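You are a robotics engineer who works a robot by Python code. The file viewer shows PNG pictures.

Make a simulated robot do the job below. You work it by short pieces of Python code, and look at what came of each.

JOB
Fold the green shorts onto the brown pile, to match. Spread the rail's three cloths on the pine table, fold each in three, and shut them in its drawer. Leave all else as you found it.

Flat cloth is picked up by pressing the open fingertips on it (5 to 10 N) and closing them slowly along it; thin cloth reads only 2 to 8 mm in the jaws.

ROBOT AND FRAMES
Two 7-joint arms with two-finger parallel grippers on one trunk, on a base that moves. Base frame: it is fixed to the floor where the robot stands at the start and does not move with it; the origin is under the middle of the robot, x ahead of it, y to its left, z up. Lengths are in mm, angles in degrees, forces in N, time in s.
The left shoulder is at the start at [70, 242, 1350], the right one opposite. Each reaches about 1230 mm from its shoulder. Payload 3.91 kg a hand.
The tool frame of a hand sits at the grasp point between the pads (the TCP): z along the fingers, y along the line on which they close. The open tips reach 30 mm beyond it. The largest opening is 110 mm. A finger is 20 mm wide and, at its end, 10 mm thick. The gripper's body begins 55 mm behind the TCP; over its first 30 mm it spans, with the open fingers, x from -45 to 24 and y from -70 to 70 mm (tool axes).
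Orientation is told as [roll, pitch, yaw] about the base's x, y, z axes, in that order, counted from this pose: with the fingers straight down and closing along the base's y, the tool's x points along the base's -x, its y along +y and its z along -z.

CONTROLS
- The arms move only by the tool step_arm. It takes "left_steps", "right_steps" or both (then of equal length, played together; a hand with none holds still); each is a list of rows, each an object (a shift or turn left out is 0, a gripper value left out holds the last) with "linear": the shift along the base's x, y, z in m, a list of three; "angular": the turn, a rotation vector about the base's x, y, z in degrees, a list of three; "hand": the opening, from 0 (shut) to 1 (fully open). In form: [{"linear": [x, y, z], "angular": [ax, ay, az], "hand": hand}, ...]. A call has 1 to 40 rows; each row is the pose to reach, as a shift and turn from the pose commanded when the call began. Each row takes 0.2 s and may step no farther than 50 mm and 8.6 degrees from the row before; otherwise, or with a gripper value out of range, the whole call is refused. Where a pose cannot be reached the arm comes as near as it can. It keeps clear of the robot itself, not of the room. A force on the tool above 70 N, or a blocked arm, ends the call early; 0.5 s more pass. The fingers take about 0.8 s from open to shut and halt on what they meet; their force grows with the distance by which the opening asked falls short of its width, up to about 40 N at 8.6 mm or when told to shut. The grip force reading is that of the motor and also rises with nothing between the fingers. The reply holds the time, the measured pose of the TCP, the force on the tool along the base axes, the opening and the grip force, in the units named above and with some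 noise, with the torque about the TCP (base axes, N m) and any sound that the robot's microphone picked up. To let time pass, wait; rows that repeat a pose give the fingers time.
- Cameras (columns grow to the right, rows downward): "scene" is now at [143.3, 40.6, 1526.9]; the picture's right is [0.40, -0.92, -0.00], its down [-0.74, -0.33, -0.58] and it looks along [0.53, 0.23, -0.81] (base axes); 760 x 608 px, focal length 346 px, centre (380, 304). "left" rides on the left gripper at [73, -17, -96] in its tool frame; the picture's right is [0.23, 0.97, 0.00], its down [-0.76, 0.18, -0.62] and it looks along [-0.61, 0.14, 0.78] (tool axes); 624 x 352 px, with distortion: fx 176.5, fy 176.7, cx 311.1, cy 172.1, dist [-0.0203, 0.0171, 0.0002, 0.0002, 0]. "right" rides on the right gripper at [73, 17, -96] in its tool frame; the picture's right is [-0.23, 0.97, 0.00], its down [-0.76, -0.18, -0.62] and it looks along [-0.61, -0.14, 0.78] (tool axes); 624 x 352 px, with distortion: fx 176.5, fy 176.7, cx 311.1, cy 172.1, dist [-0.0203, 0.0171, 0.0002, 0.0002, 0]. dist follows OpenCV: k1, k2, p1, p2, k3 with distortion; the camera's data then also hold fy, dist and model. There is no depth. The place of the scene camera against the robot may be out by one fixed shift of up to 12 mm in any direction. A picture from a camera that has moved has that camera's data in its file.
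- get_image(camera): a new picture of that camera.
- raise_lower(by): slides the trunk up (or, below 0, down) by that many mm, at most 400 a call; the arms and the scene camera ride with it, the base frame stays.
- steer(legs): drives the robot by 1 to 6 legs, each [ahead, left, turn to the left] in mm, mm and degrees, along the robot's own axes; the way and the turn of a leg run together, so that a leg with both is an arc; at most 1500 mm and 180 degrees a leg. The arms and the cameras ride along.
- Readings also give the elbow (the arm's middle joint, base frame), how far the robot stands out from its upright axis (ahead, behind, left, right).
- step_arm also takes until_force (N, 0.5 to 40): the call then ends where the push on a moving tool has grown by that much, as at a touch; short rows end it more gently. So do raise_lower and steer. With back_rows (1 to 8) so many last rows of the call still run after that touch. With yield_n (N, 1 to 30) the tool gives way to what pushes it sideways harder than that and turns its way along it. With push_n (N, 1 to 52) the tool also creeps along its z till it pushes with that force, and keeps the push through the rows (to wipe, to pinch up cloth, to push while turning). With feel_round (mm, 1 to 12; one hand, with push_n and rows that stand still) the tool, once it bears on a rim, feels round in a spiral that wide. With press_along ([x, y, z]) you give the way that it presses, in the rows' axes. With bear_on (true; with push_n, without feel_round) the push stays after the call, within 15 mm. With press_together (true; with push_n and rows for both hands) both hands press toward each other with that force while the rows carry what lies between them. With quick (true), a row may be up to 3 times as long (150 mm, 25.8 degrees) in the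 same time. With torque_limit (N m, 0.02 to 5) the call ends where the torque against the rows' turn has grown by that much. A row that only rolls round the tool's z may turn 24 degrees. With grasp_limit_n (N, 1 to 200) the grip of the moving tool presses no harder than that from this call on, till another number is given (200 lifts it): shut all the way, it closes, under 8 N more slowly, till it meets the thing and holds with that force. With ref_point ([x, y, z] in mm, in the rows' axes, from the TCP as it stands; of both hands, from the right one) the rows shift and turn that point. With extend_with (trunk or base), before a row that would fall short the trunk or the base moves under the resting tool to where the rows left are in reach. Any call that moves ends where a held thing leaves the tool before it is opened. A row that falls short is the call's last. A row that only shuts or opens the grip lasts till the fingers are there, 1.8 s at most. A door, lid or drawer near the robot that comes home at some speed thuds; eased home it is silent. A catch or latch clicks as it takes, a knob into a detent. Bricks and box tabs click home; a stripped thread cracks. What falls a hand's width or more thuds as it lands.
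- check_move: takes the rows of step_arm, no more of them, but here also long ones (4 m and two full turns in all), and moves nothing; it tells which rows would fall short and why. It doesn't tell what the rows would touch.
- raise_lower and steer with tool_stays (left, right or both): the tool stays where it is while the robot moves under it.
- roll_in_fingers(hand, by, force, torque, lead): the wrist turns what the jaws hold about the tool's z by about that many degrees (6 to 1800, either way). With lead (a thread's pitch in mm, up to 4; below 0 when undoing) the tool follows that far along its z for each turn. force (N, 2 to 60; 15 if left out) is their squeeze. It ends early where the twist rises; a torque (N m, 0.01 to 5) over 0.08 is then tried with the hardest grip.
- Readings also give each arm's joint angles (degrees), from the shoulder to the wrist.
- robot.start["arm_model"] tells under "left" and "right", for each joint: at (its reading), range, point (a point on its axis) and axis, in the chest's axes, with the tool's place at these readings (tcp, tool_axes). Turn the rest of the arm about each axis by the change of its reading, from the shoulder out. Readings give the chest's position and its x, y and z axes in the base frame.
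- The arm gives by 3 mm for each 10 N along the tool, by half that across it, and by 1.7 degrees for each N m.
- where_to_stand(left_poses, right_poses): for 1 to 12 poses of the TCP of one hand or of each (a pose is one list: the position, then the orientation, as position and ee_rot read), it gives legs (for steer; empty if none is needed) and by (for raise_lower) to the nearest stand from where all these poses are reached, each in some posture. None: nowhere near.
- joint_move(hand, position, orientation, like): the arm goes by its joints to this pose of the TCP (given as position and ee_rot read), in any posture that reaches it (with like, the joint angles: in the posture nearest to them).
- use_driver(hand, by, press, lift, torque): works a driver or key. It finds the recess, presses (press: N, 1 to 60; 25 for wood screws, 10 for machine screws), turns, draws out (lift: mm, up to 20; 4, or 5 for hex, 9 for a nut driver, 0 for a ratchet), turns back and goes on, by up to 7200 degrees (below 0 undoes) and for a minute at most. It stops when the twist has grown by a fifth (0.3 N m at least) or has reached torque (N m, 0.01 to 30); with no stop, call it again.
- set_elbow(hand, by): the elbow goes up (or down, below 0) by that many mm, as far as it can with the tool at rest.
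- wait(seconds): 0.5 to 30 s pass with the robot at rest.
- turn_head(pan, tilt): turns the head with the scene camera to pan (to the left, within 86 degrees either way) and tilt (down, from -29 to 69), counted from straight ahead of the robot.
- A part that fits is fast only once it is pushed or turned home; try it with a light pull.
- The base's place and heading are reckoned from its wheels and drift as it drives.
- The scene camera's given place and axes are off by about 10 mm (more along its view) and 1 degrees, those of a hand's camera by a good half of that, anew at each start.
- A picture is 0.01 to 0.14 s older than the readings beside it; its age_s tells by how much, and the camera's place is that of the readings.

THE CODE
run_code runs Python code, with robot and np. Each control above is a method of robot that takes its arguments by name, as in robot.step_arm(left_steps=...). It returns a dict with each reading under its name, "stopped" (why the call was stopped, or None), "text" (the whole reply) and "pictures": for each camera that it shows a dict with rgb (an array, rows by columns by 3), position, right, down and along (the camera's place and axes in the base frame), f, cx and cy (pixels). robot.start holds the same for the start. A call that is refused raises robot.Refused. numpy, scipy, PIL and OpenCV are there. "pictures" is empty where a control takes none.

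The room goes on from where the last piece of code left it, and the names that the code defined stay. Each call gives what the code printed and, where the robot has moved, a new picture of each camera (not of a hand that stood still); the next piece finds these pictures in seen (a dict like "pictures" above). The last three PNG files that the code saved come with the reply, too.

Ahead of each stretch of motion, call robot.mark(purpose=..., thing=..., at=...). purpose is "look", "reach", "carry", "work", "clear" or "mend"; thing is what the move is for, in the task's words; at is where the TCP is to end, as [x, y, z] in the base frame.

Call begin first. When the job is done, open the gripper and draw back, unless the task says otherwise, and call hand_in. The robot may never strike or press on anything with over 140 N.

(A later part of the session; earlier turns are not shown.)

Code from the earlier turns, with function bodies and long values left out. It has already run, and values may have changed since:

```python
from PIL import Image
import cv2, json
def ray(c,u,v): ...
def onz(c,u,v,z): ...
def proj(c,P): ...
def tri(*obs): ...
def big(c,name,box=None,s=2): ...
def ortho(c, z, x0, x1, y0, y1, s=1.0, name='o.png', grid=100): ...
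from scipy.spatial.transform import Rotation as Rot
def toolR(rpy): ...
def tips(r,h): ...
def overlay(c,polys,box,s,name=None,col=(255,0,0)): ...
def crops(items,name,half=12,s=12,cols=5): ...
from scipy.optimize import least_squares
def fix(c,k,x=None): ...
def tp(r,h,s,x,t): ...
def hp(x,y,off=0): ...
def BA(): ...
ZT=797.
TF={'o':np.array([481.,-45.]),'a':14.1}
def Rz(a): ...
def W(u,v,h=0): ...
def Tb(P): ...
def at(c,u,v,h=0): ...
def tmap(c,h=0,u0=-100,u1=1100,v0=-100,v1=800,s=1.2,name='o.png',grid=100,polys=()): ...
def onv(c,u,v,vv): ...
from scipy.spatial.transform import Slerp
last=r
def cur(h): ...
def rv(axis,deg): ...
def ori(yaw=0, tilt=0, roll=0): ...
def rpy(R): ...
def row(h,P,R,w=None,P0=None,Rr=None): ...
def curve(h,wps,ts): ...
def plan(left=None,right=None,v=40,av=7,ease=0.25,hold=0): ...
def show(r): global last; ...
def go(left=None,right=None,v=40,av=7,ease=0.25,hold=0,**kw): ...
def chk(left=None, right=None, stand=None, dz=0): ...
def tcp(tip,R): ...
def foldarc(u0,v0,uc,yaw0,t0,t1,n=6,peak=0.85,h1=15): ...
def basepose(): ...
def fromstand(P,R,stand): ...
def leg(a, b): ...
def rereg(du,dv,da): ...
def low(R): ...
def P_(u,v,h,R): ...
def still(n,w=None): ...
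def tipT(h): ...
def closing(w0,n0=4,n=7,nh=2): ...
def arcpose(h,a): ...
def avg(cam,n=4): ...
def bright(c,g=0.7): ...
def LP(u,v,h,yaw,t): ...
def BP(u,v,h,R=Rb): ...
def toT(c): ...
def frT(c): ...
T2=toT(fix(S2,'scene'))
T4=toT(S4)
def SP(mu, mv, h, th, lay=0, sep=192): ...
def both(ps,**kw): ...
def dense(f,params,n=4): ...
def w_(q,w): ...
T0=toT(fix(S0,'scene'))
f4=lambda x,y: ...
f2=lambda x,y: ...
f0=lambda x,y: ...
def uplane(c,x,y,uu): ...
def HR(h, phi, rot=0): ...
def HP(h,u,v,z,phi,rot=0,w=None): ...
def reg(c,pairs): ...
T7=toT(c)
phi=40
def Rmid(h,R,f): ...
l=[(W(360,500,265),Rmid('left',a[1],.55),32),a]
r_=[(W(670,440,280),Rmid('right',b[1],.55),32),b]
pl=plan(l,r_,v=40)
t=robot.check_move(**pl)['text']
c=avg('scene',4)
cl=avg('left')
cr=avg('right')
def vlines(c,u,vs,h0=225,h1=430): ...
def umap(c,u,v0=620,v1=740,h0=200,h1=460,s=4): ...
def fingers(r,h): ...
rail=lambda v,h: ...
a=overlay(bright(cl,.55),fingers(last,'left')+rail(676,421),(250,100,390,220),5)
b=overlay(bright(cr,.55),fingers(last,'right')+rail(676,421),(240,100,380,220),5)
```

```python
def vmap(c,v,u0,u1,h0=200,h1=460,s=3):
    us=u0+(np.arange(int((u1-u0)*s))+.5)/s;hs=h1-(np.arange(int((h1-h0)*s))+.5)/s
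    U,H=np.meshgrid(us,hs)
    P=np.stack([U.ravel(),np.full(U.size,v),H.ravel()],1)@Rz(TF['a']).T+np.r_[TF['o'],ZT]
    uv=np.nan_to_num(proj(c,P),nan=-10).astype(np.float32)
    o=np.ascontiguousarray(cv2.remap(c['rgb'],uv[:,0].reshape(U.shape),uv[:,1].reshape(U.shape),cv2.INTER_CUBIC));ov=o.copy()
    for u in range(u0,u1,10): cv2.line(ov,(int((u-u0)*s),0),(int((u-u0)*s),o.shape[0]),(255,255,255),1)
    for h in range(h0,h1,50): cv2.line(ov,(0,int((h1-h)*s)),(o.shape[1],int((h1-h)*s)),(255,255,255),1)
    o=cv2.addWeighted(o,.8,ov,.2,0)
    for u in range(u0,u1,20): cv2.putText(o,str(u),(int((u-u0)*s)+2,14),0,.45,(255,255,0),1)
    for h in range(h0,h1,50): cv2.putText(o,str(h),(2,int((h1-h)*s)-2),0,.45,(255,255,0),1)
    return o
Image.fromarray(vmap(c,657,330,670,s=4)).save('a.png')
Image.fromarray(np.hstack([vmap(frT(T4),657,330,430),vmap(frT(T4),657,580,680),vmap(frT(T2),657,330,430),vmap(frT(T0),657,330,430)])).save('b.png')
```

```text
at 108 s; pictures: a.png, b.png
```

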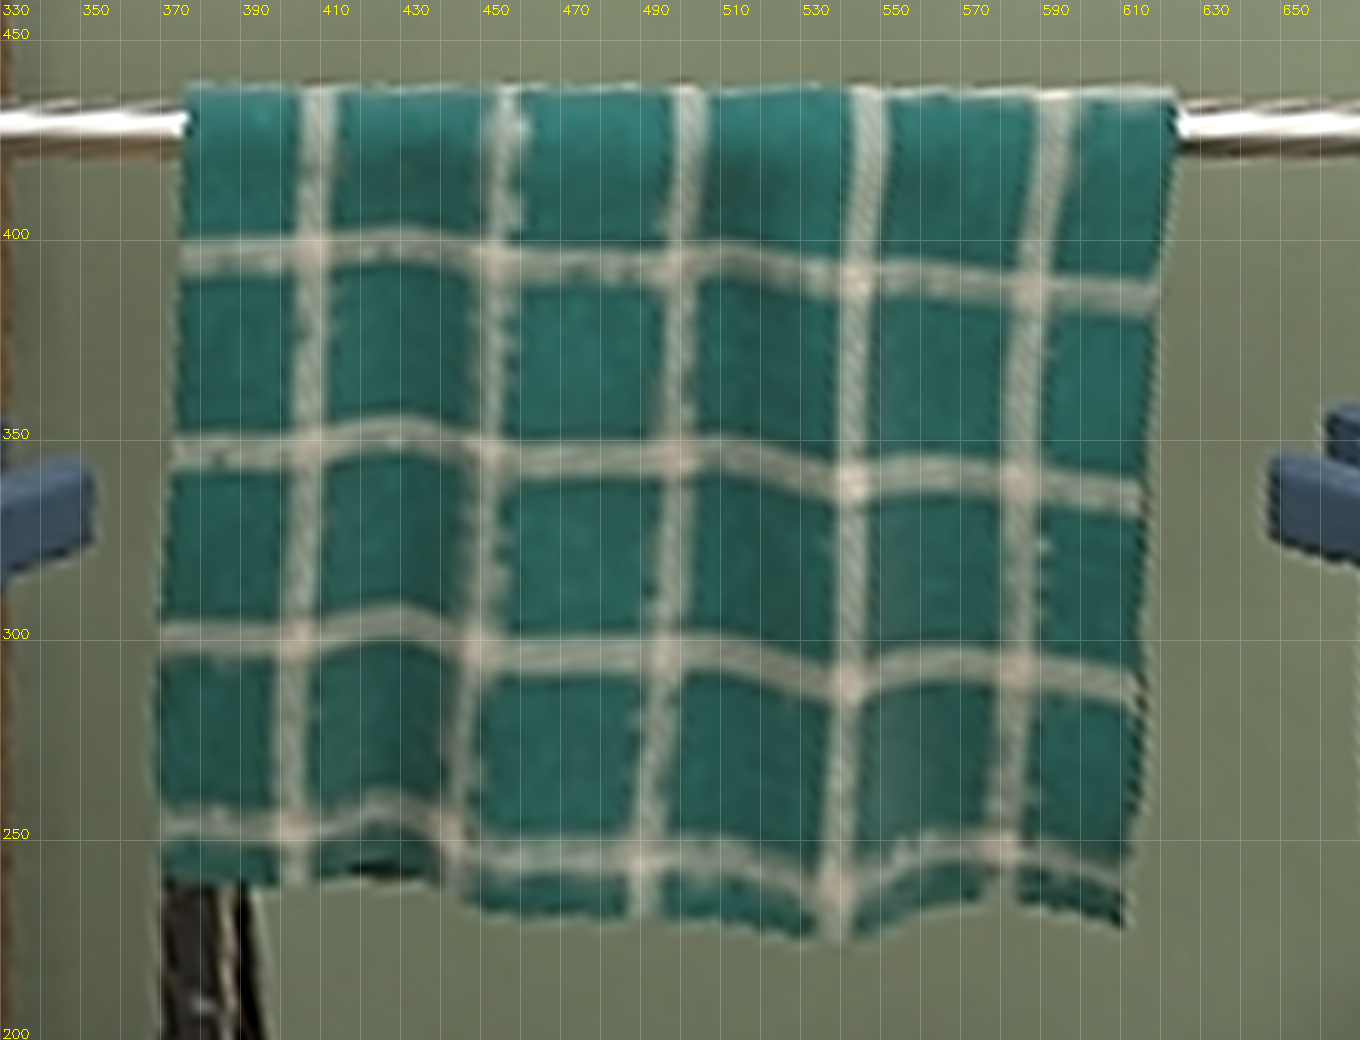

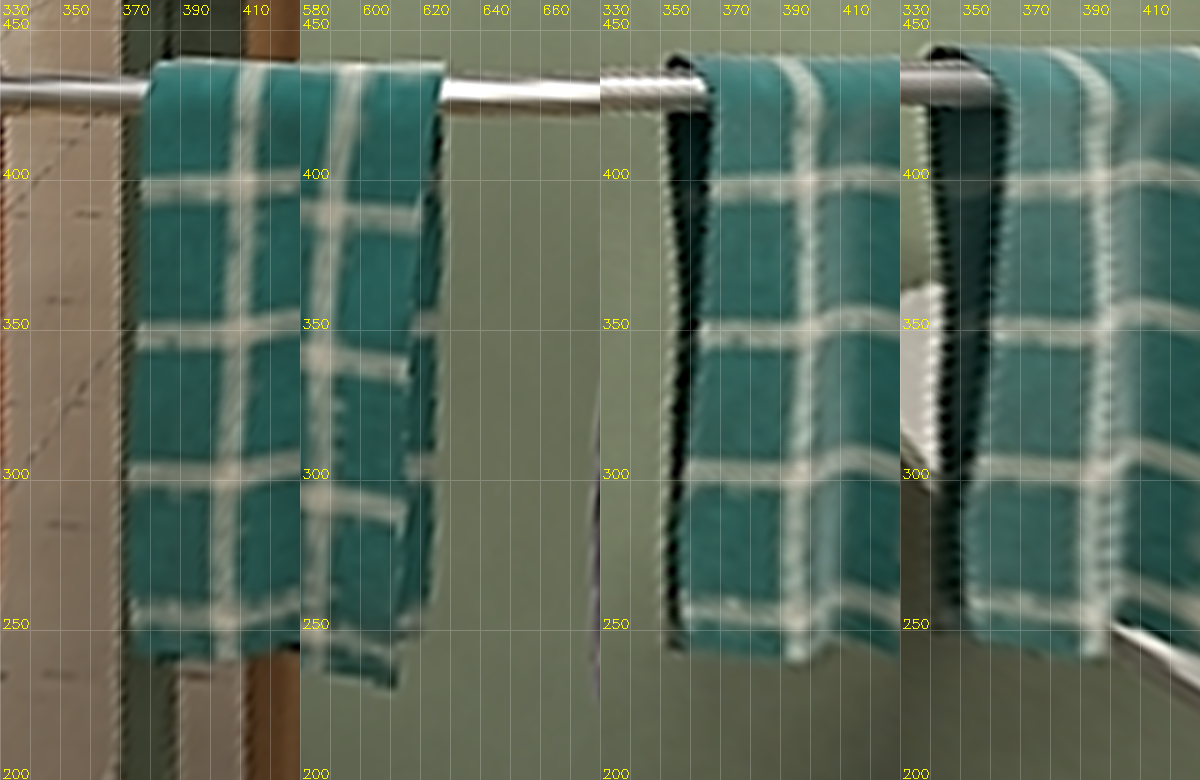

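```python
def EP(h,E,z,phi,s,nn,w,rot=0):
    # tips' middle: s along the fingers past the edge E, rear finger's face nn behind the edge
    sg=1 if h=='left' else -1;f=np.radians(phi)
    d=np.array([sg*np.cos(f),np.sin(f)]);n=np.array([-sg*np.sin(f),np.cos(f)])
    T=np.array(E)+(nn-w/2)*n+s*d
    return HP(h,T[0],T[1],z,phi,rot,w)
EL,ER=(374,658),(618,653)
robot.mark(purpose="reach",thing="teal cloth on the rail",at=[float(x) for x in EP('right',(611,635),245,35,24,0,24)[0]])
go(left=[EP('left',EL,365,35,-15,3.5,24),EP('left',EL,365,35,10,3.5,24)],right=[EP('right',ER,365,35,-15,8,24),EP('right',ER,365,35,10,8,24)],v=11,ease=0.3)
def handzoom(box_l=(250,40,390,220),box_r=(240,40,380,220),s=5,g=.55,name='a.png'):
    a=overlay(bright(avg('left',3),g),[],box_l,s);b=overlay(bright(avg('right',3),g),[],box_r,s)
    Image.fromarray(np.hstack([a,b])).save(name)
handzoom()
```

```text
t 109.9 stopped: None
  left T [362.5 638.3 366.3] rot [-162.   -89.7 -163. ] F [3.1, 2.2, 6.3] w 24.8 g 0.1 elb [-129.  152.  458.] q [ 78.  36. -90.  82.  41.  12.  40.]
  right T [632.1 637.2 366.4] rot [ 36.7 -89.9 108.3] F [-0.6, 1.0, -0.1] w 24.8 g 0.1 elb [995. 106. 577.] q [  96.   44. -120.   79.   53.   33.   41.]
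  base [934.4, -285.7, 107.0] chest z 1350.6 out [1050.0, 270.0, 610.0, 690.0] ["left joints allow a turn about the tool's z of: [300.0, -150.0]", "right joints allow a turn about the tool's z of: [140.0, -290.0]"]
at 110 s; pictures: scene, right, left, a.png
```

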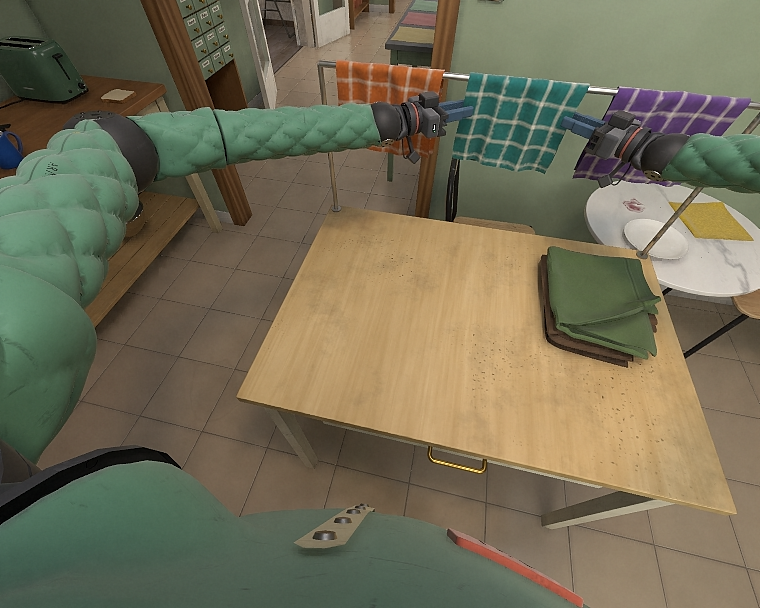

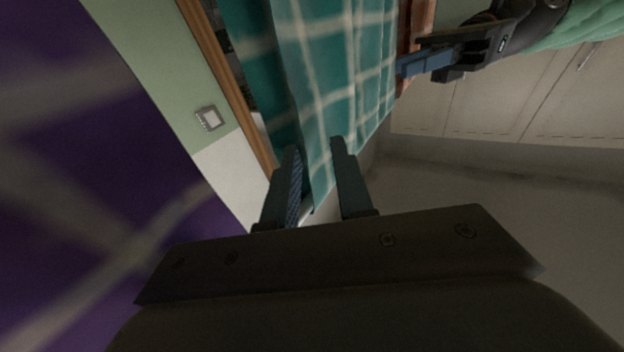

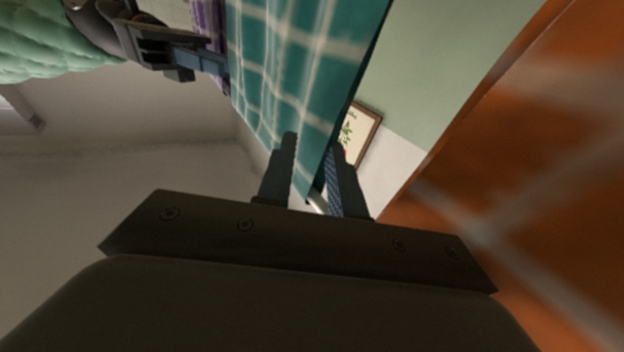

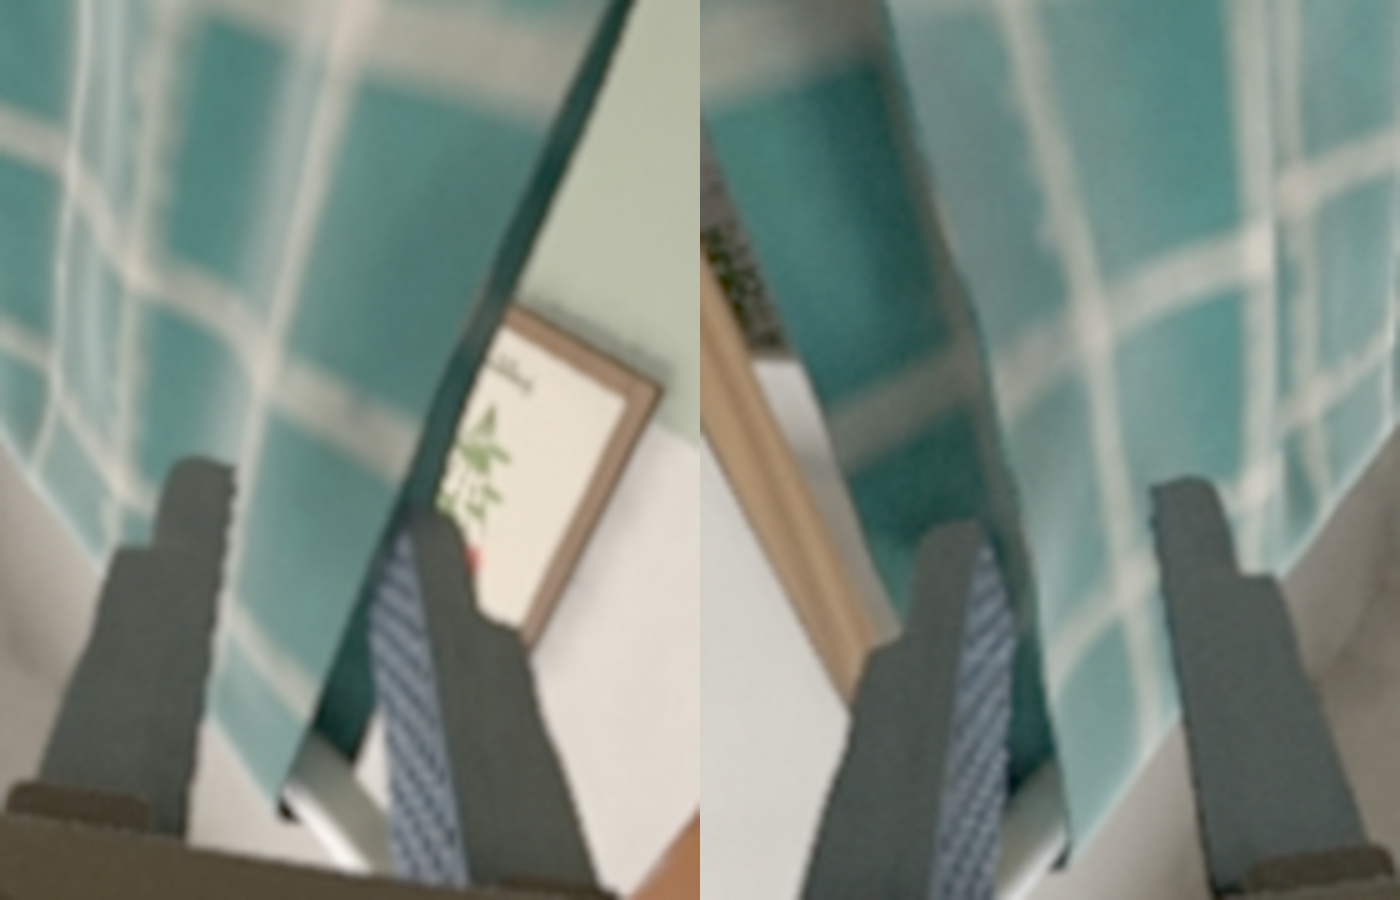

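```python
print(tipT('left'),tipT('right'))
go(left=[EP('left',EL,358,35,24,0,24),EP('left',(371,650),310,33,25,0,24),EP('left',(370,636),255,32,26,0,24)],
   right=[EP('right',ER,358,35,24,2,24),EP('right',(615,645),305,33,25,0,24),EP('right',(611,630),246,32,26,0,24)],v=17,ease=0.4)
handzoom()
c=avg('scene',3);big(bright(c),'b.png',(400,60,640,200),5.5)
```

```text
[387.1 655.5 356.4] [607.5 654.4 356.4]
t 112.2 stopped: None
  left T [373.4 623.2 254.5] rot [117.1 -89.9 -84.8] F [2.9, 2.2, 6.7] w 24.8 g 0.1 elb [-109.  149.  398.] q [ 71.  34. -91.  77.  38.  19.  37.]
  right T [607.7 616.8 246.3] rot [ -67.   -89.7 -145.4] F [-0.8, 1.0, 0.3] w 24.8 g 0.0 elb [974. 122. 508.] q [  86.   41. -118.   76.   54.   38.   34.]
  base [934.4, -285.7, 107.0] chest z 1348.4 out [1030.0, 270.0, 590.0, 670.0] ["left joints allow a turn about the tool's z of: [280.0, -150.0]", "right joints allow a turn about the tool's z of: [140.0, -270.0]"]
at 112 s; pictures: scene, right, left, a.png, b.png
```

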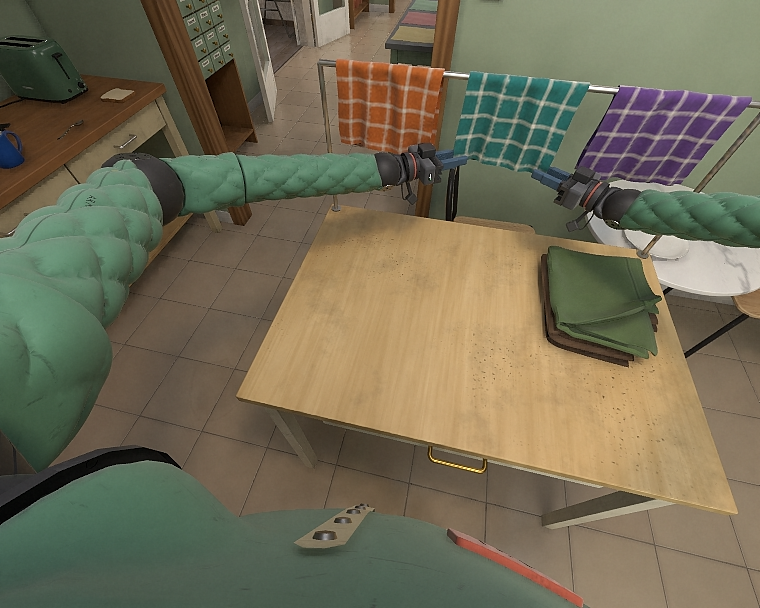

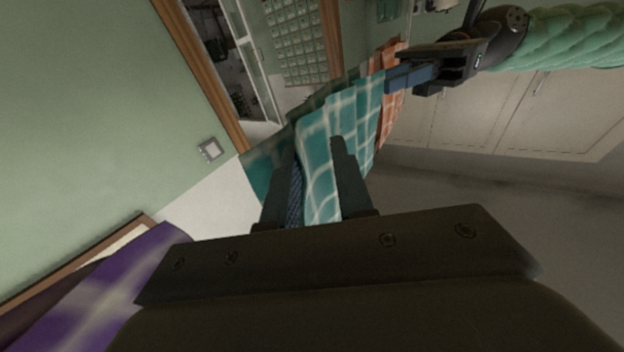

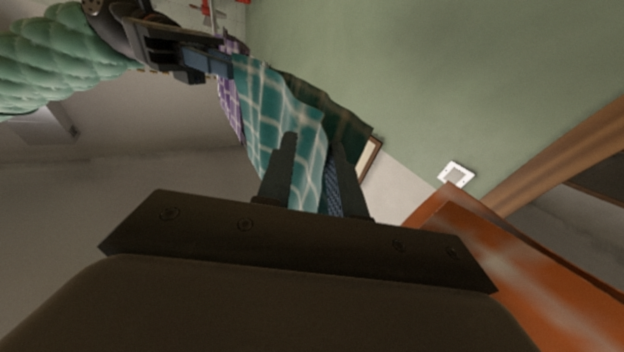

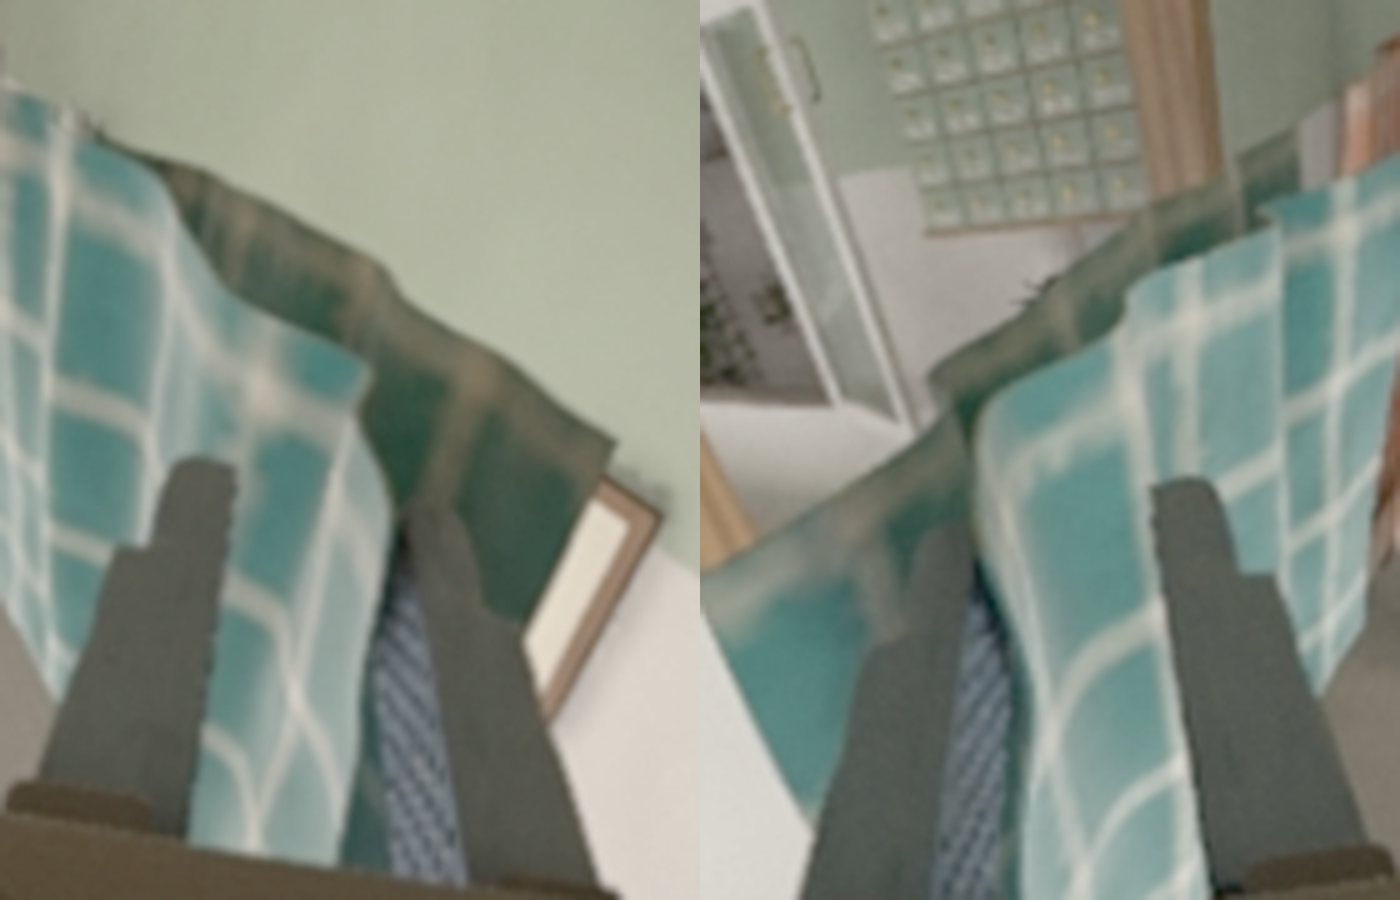

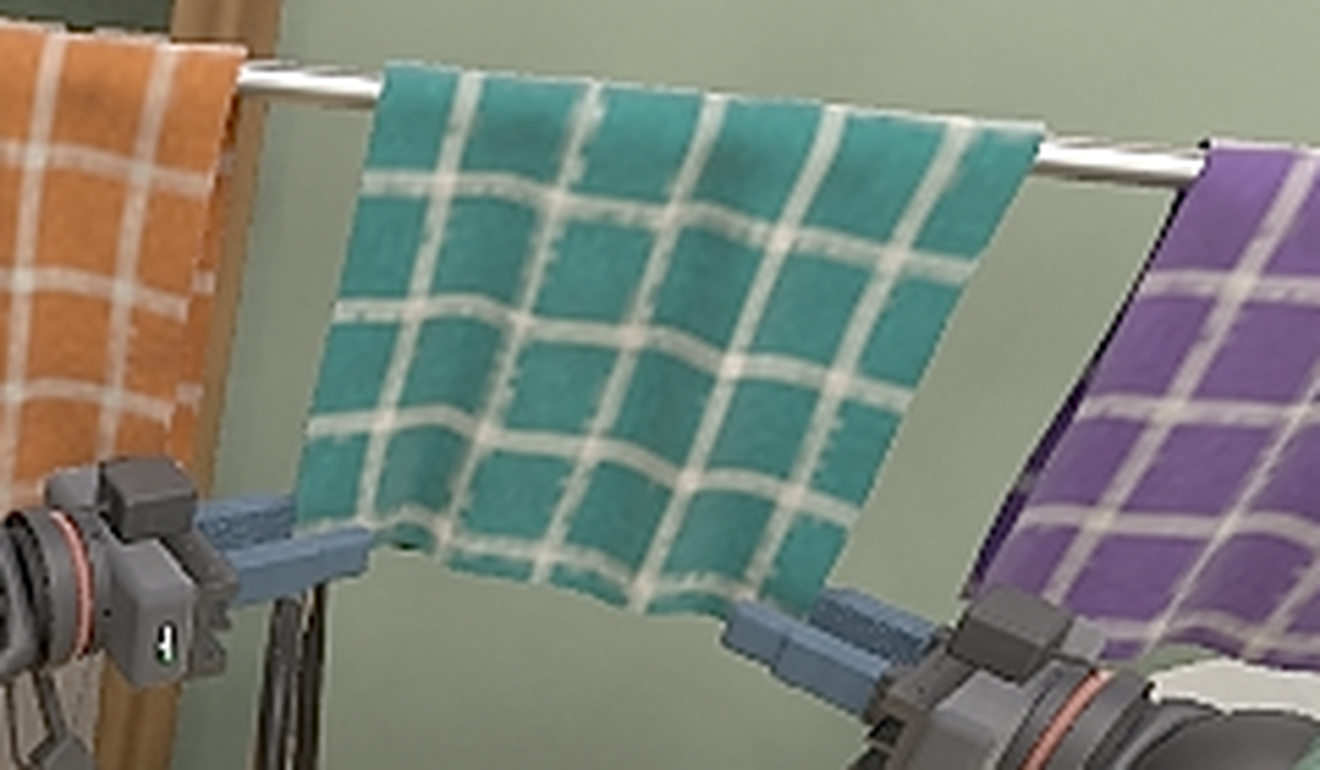

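```python
a=overlay(bright(c),fingers(last,'left'),(435,135,485,180),14);b=overlay(bright(c),fingers(last,'right'),(520,150,570,195),14)
Image.fromarray(np.hstack([a,b])).save('b.png')
a=overlay(bright(avg('left'),.5),fingers(last,'left'),(280,100,360,220),8);b=overlay(bright(avg('right'),.5),fingers(last,'right'),(270,100,350,220),8)
Image.fromarray(np.hstack([a,b])).save('a.png')
Image.fromarray(vmap(c,636,330,670,200,330,s=4)).save('c.png')
```

```text
at 112 s; pictures: b.png, a.png, c.png
```

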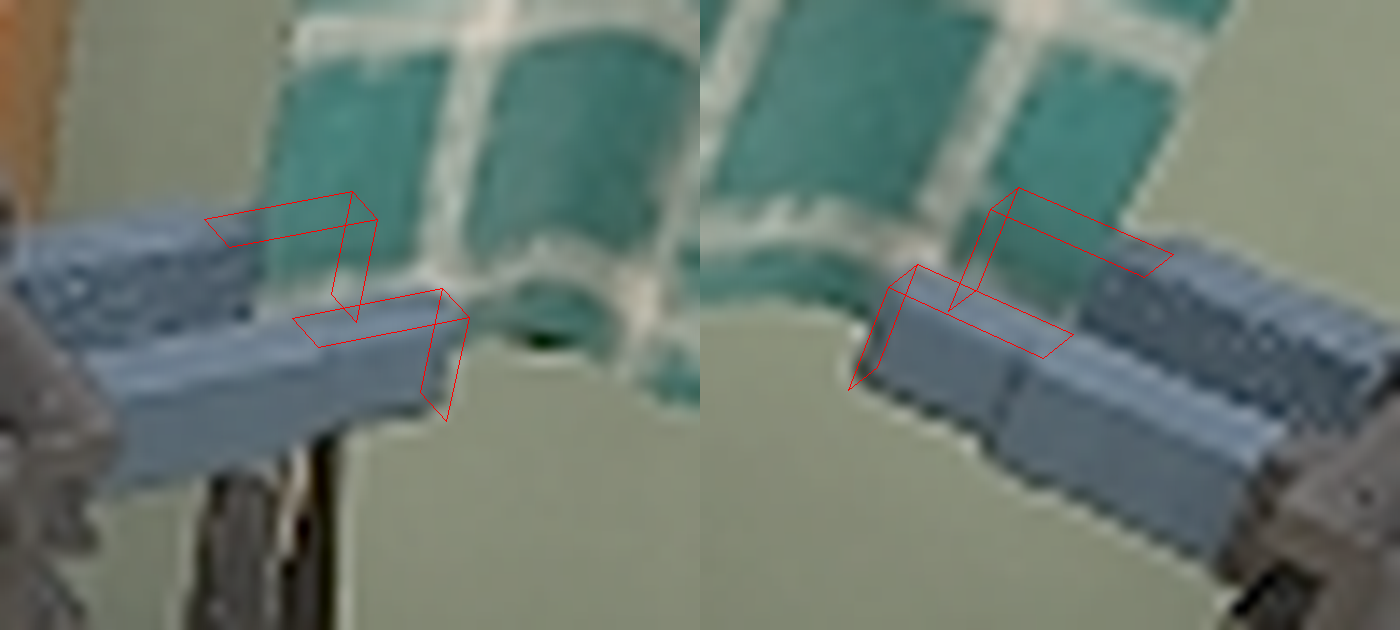

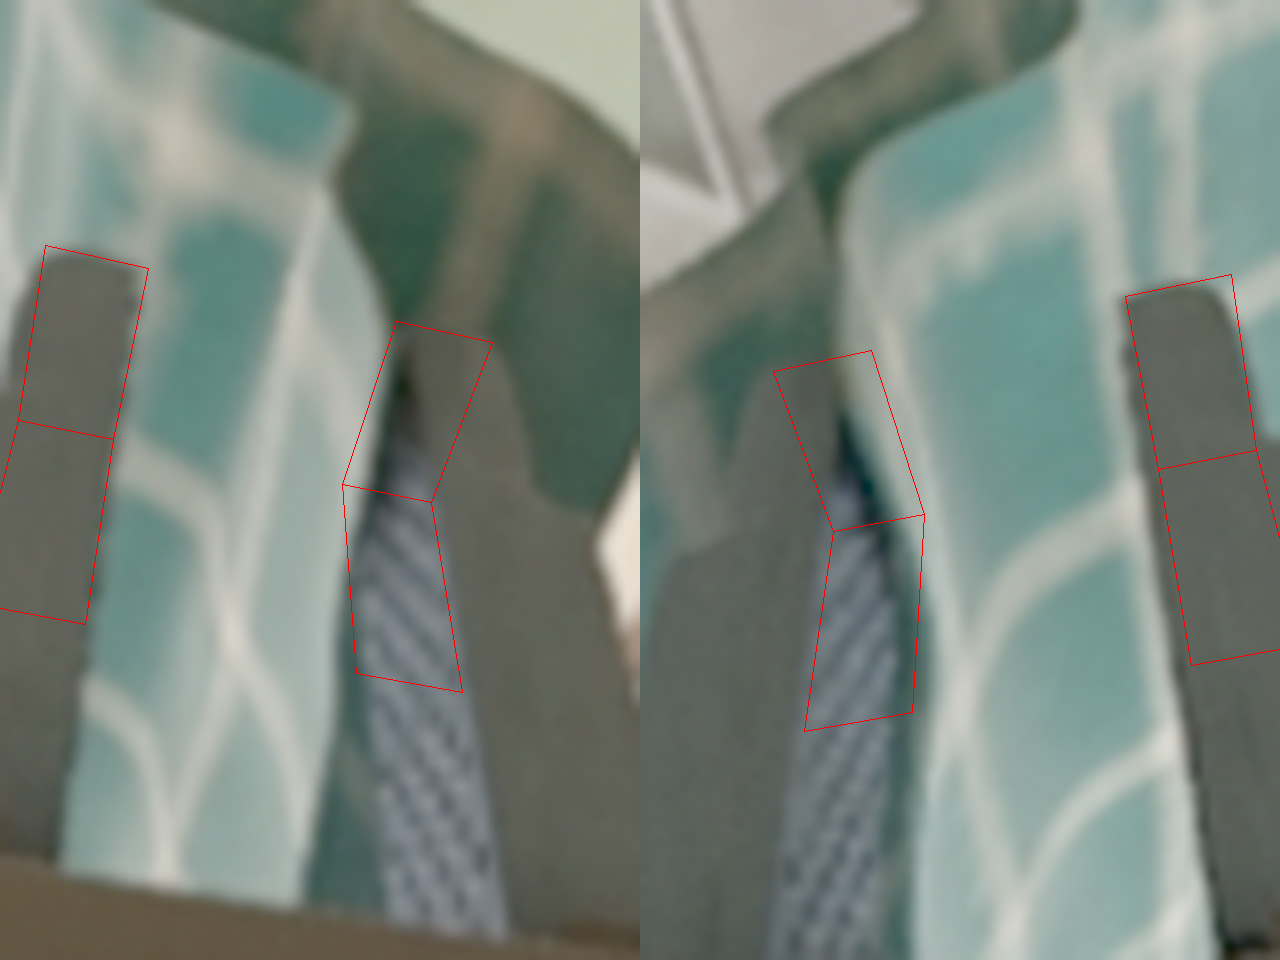

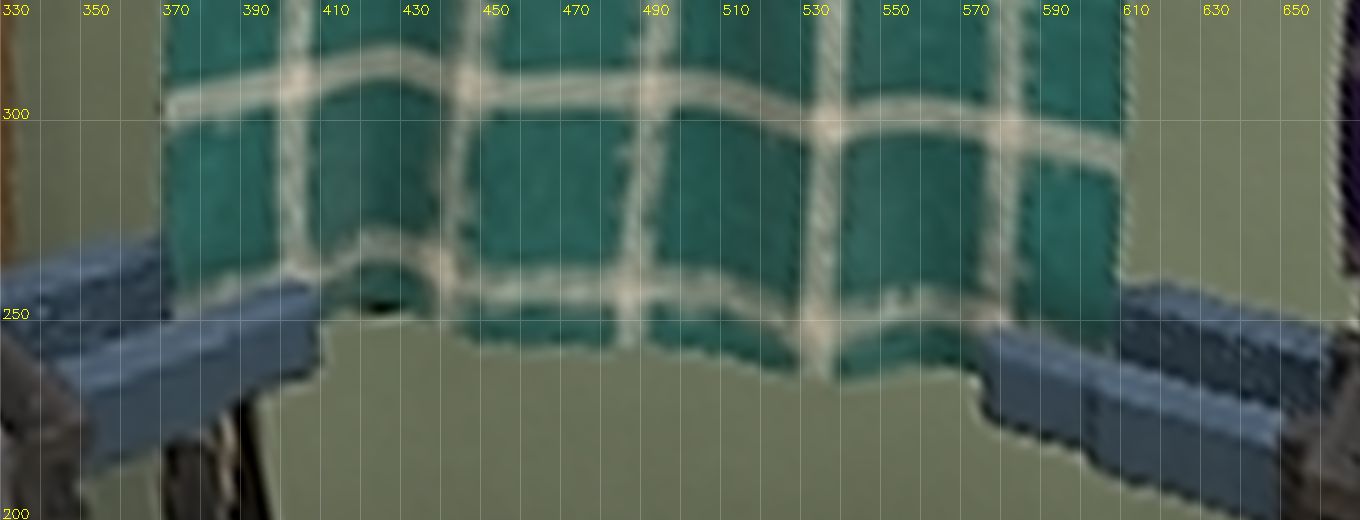

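```python
def hull(h,P,R):
    pts=[(x,y,z) for x in(-45,24) for y in(-70,70) for z in(-55,-100)]+[(x,y,z) for x in(-70,) for y in(-25,25) for z in(-70,-130)]
    cy=-17 if h=='left' else 17
    pts+=[(73+a,cy+b,-96+d) for a in(-18,18) for b in(-18,18) for d in(-18,18)]
    return Tb(np.array(P)+np.array(pts,float)@R.T)
def CP(uc,v,z,phi,rot,sep,dv=0,dz=0,w=None):
    return HP('left',uc-sep/2,v+dv,z+dz,phi,rot,w),HP('right',uc+sep/2,v-dv,z-dz,phi,rot,w)
robot.mark(purpose="reach",thing="teal cloth on the rail",at=[float(x) for x in EP('right',(611,630),246,32,26,0,2)[0]])
gl=[EP('left',(370,636),255,32,26,0,w) for w in (12,2)];gr=[EP('right',(611,630),246,32,26,0,w) for w in (12,2)]
show(robot.step_arm(left_steps=[row('left',*gl[0]),row('left',*gl[1][:2],0)]+[row('left',*gl[1][:2],0)]*2,right_steps=[row('right',*gr[0]),row('right',*gr[1][:2],0)]+[row('right',*gr[1][:2],0)]*2))
print(tipT('left'),tipT('right'))
prm=[(490,646,250,32,0,198,3,4),(485,545,226,34,35,201,0,1),(476,400,150,40,58,201,0,0),(468,220,72,44,80,201,0,0),(465,32,20,45,90,201,0,0)]
ps=dense(CP,prm,3)
for q in ps: print(Tb(q[0][0]),'lowest',hull('left',*q[0][:2])[:,2].min().round(),'R',hull('right',*q[1][:2])[np.argmin(hull('right',*q[1][:2])[:,2])])
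print(robot.check_move(**plan([q[0] for q in ps],[q[1] for q in ps],v=35))['text'])
```

```text
t 113.3 stopped: None
  left T [366.7 633.5 255.2] rot [ 73.5 -89.9 -41.7] F [3.3, 2.5, 6.2] w 1.8 g 40.3 elb [-105.  154.  408.] q [ 72.  33. -93.  75.  37.  21.  39.]
  right T [613.5 627.5 245.4] rot [154.6 -89.7  -6.5] F [-0.6, 0.9, 0.1] w 1.8 g 39.8 elb [965. 129. 511.] q [  87.   40. -120.   73.   54.   41.   36.]
  base [934.4, -285.8, 107.0] chest z 1349.7 out [1030.0, 270.0, 590.0, 660.0] ["left joints allow a turn about the tool's z of: [280.0, -150.0]", "right joints allow a turn about the tool's z of: [140.0, -270.0]"]
[392.1 649.3 245.2] [588.  643.3 235.5]
[363.4 597.4 250.5] lowest 172.0 R [679.7 532.5 166.6]
[361.4 563.5 244.6] lowest 181.0 R [677.9 485.  177.8]
[359.6 531.3 236.6] lowest 187.0 R [675.6 444.  184.6]
[357.2 483.2 217. ] lowest 183.0 R [692.4 484.  181.7]
[354.7 436.6 191.1] lowest 160.0 R [689.4 431.  159.3]
[352.5 389.8 166.4] lowest 138.0 R [686.6 379.1 138.1]
[350.  332.8 140.2] lowest 116.0 R [683.4 317.1 116.2]
[347.6 275.3 115. ] lowest 95.0 R [680.4 255.9  95.4]
[345.9 216.4  92.5] lowest 76.0 R [678.3 194.9  76.4]
[344.7 156.3  73.1] lowest 59.0 R [676.8 133.5  59.4]
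[343.8  94.9  55.8] lowest 44.0 R [675.7  71.3  44.1]
[343.3  32.   41.2] lowest 31.0 R [675.1  77.   30.6]
right hand would fall short: row 20, 21, 22, 23 (row 20: joint 3, 7 at its end (1 is at the shoulder); short by 19.0 mm and 2.0 degrees; another posture of the arm reaches the last pose; with extend_with the robot looks for a place from which the rows are in reach)
at 113 s; pictures: scene, right, left
```

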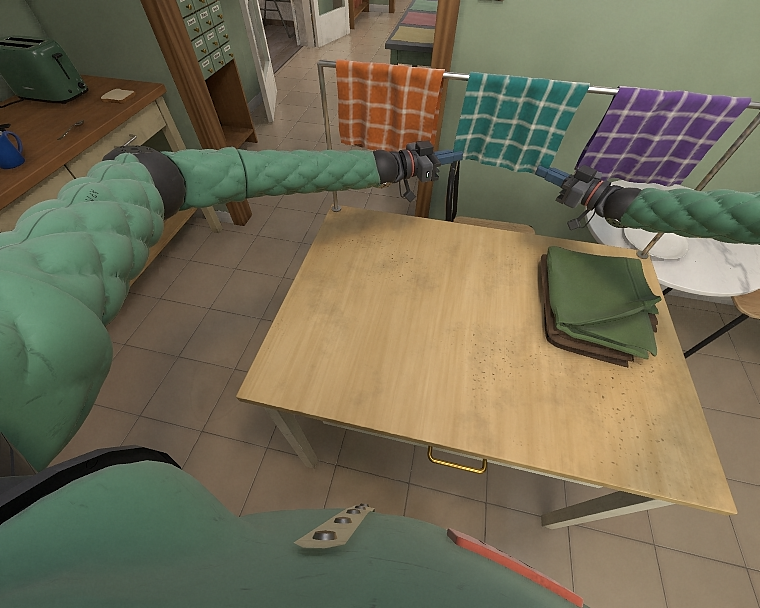

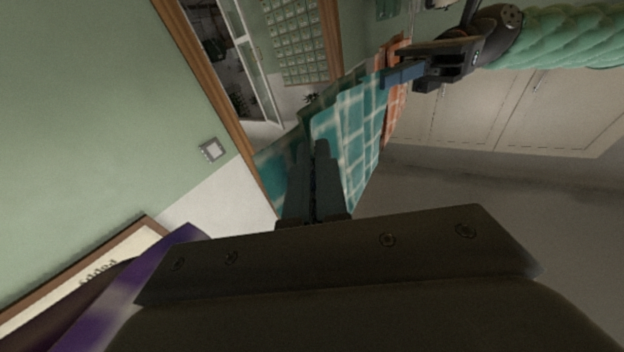

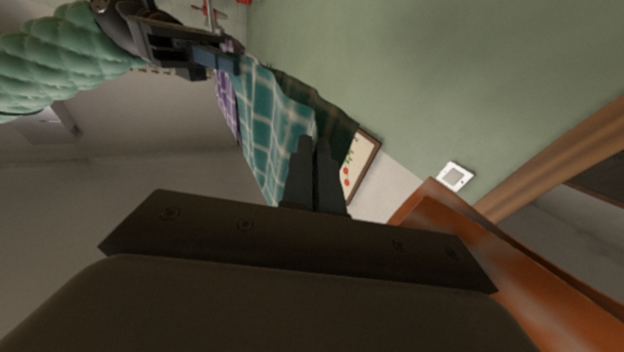

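```python
AM=robot.start['arm_model']
def fk(h,q):
    m=AM[h];pts=np.array(m['point'],float);ax=np.array(m['axis'],float);P=np.array(m['tcp'],float);R=np.array(m['tool_axes'],float).T
    allp=np.vstack([pts,P]);ax=ax.copy()
    for i in range(7):
        Q=rv(ax[i],q[i]-m['at'][i]) if abs(q[i]-m['at'][i])>1e-9 else np.eye(3)
        allp[i+1:]=(allp[i+1:]-allp[i])@Q.T+allp[i];ax[i+1:]=ax[i+1:]@Q.T;R=Q@R
    C=np.array(last['chest axes']).T;o=np.array(last['chest position'])
    return allp@C.T+o,C@R
for h in('left','right'):
    a,R=fk(h,last[h+'_joint angles']);print(h,a[-1]-last[h+'_position'],a[3]-last[h+'_elbow'],np.degrees(Rot.from_matrix(R@cur(h)[1].T).magnitude()))
def ik(h,P,R,q0,ez=None):
    lo,hi=np.array(AM[h]['range']).T
    def f(q):
        a,Rq=fk(h,q);o=[a[-1]-P,np.degrees(Rot.from_matrix(Rq@R.T).as_rotvec())*3,(q-q0)*0.003]
        if ez is not None:o.append([(a[3][2]-ZT-ez)*0.05])
        return np.concatenate(o)
    s=least_squares(f,np.clip(q0,lo+1e-3,hi-1e-3),bounds=(lo,hi));return s.x,np.linalg.norm(s.fun[:6]),Tb(fk(h,s.x)[0][3])
for h,k in(('left',0),('right',1)):
    for ez in (250,350,450,550):
        q=np.array(last[h+'_joint angles'])
        for pp in ps[::2]+[ps[-1]]: q,e,el=ik(h,pp[k][0],pp[k][1],q,ez)
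        print(h,ez,q.round(),round(e,1),el.round())
for vf,rot,phi in [(32,75,45),(60,90,45),(32,90,55),(32,70,50),(32,90,40)]:
    prm2=prm[:3]+[(468,220,72,(40+phi)/2,(58+rot)/2,201,0,0),(465,vf,20,phi,rot,201,0,0)];p2=dense(CP,prm2,3)
    print(vf,rot,phi,robot.check_move(**plan([q[0] for q in p2],[q[1] for q in p2],v=35))['text'][:150])
```

```text
left [ 4.3 -6.5  8.2] [3.  5.7 0.5] 0.5919494483035758
right [ 4.5 -6.9  8.5] [ 3.3  6.9 -4. ] 0.5865894200409552
left 250 [ 26.  54. -73. 131.  57. -42.  65.] 0.0 [-258. -132.  250.]
left 350 [  55.   55. -106.  131.   47.  -28.   84.] 0.0 [-258.  -16.  350.]
left 450 [  79.   46. -134.  131.   15.  -17.  126.] 0.0 [-205.   93.  450.]
left 550 [  88.   37. -147.  131.  -20.  -18.  168.] 0.1 [-143.  154.  511.]
right 250 [  88.   57. -147.  129.  -39.    0.  172.] 13.4 [1092.    7.  508.]
right 350 [  88.   57. -147.  129.  -39.    0.  172.] 13.4 [1092.    7.  508.]
right 450 [  88.   57. -147.  129.  -39.    0.  172.] 13.4 [1092.    7.  508.]
right 550 [  88.   57. -147.  129.  -39.    0.  172.] 13.4 [1092.    7.  508.]
32 75 45 every row is in reach
60 90 45 right hand would fall short: row 22, 23 (row 22: joint 3, 7 at its end (1 is at the shoulder); short by 24.0 mm and 3.0 degrees; another posture of th
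32 90 55 every row is in reach
32 70 50 every row is in reach
32 90 40 every row is in reach
at 113 s; pictures: scene
```

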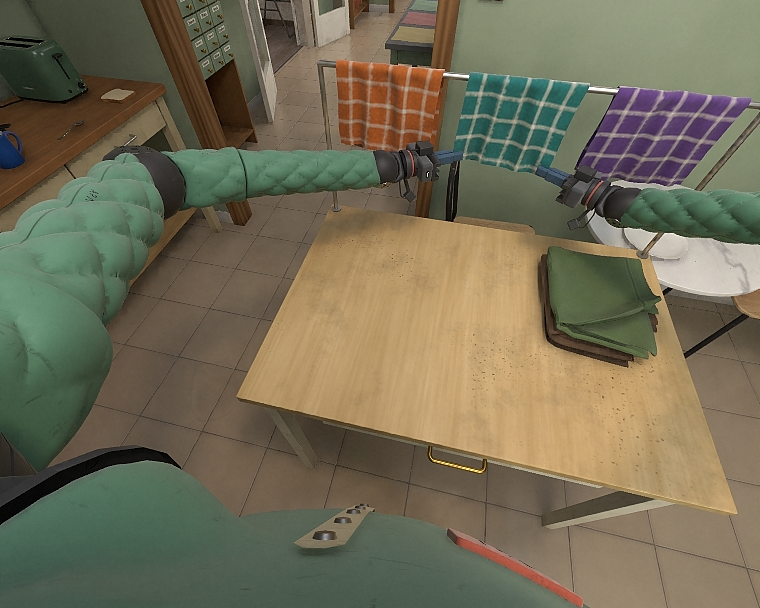

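```python
def track(h,poses,q=None,verbose=False):
    q=np.array(last[h+'_joint angles']) if q is None else q;lo,hi=np.array(AM[h]['range']).T;worst=0
    for pp in poses:
        q0=q.copy()
        def f(q):
            a,Rq=fk(h,q);return np.concatenate([a[-1]-pp[0],np.degrees(Rot.from_matrix(Rq@pp[1].T).as_rotvec())*3,(q-q0)*0.05*np.array([2,2,2,2,1,1,1])])
        s=least_squares(f,np.clip(q0,lo+1e-3,hi-1e-3),bounds=(lo,hi));q=s.x;worst=max(worst,np.linalg.norm(s.fun[:6]))
        if verbose: print(q.round(),Tb(fk(h,q)[0][3]).round())
    return q.round(),round(worst,1)
for vf,rot,phi in [(32,90,55),(32,82,52),(32,75,45)]:
    prm2=prm[:2]+[(476,400,150,42,56,201,0,0),(468,220,72,(44+phi)/2+1,(60+rot)/2,201,0,0),(465,vf,20,phi,rot,201,0,0)];p2=dense(CP,prm2,3)
    nl=[LP(330,200,100,90,0),LP(365,430,10,90,-35)];nr=[LP(600,200,100,90,0),LP(565,430,10,90,-35)]
    print(vf,rot,phi,chk([q[0] for q in p2]+nl,[q[1] for q in p2]+nr)[:250])
    print(track('right',[q[1] for q in dense(CP,prm2,6)]),track('left',[q[0] for q in dense(CP,prm2,6)]))
```

```text
32 90 55 every row is in reach
(array([  91.,   54., -147.,  133.,   37.,  -18.,  102.]), np.float64(0.0)) (array([  74.,   46., -125.,  133.,   36.,  -32.,  108.]), np.float64(0.0))
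32 82 52 every row is in reach
(array([  83.,   60., -139.,  134.,   23.,  -20.,  103.]), np.float64(0.0)) (array([  69.,   49., -123.,  134.,   21.,  -33.,  112.]), np.float64(0.0))
32 75 45 every row is in reach
(array([  73.,   66., -130.,  133.,   12.,  -14.,  103.]), np.float64(0.0)) (array([  63.,   52., -120.,  133.,    6.,  -28.,  114.]), np.float64(0.0))
at 113 s; pictures: scene
```

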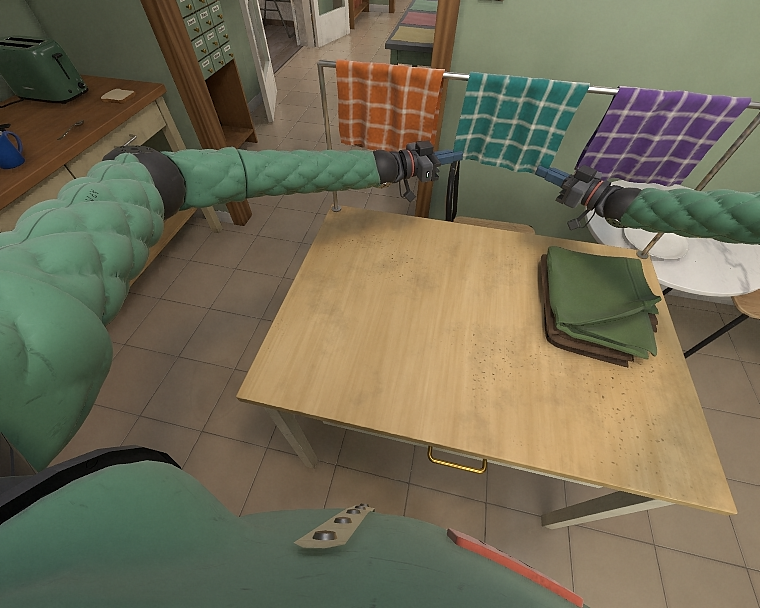

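```python
prm=[(490,646,250,32,0,198,3,4),(485,545,226,34,35,201,0,1),(476,400,150,42,56,201,0,0),(468,220,72,49,71,201,0,0),(465,34,20,52,82,201,0,0)]
ps=dense(CP,prm,3)
robot.mark(purpose="carry",thing="teal cloth",at=[float(x) for x in ps[-1][1][0]])
both(ps,v=32,ease=0.35)
c=avg('scene',3);tmap(c,4,200,750,-50,750,1.5,'a.png',50);big(c,'b.png',(330,190,600,460),4.5)
```

```text
t 119.2 stopped: None
  left T [346.2  30.4  43.1] rot [-38.   -7.9  89.9] F [0.6, 0.7, 1.9] w 1.8 g 39.7 elb [-248.   -2.  347.] q [  57.   52. -108.  134.   30.  -38.   97.]
  right T [584.   31.1  44.1] rot [38.2 -7.8 89.9] F [-0.7, 0.3, 0.1] w 1.8 g 40.0 elb [1120.  -68.  459.] q [  73.   65. -127.  134.   37.  -23.   86.]
  base [934.4, -285.7, 107.0] chest z 1349.8 out [470.0, 270.0, 740.0, 810.0] ["left joints allow a turn about the tool's z of: [320.0, -160.0]", "right joints allow a turn about the tool's z of: [110.0, -290.0]"]
at 120 s; pictures: scene, right, left, a.png, b.png
```

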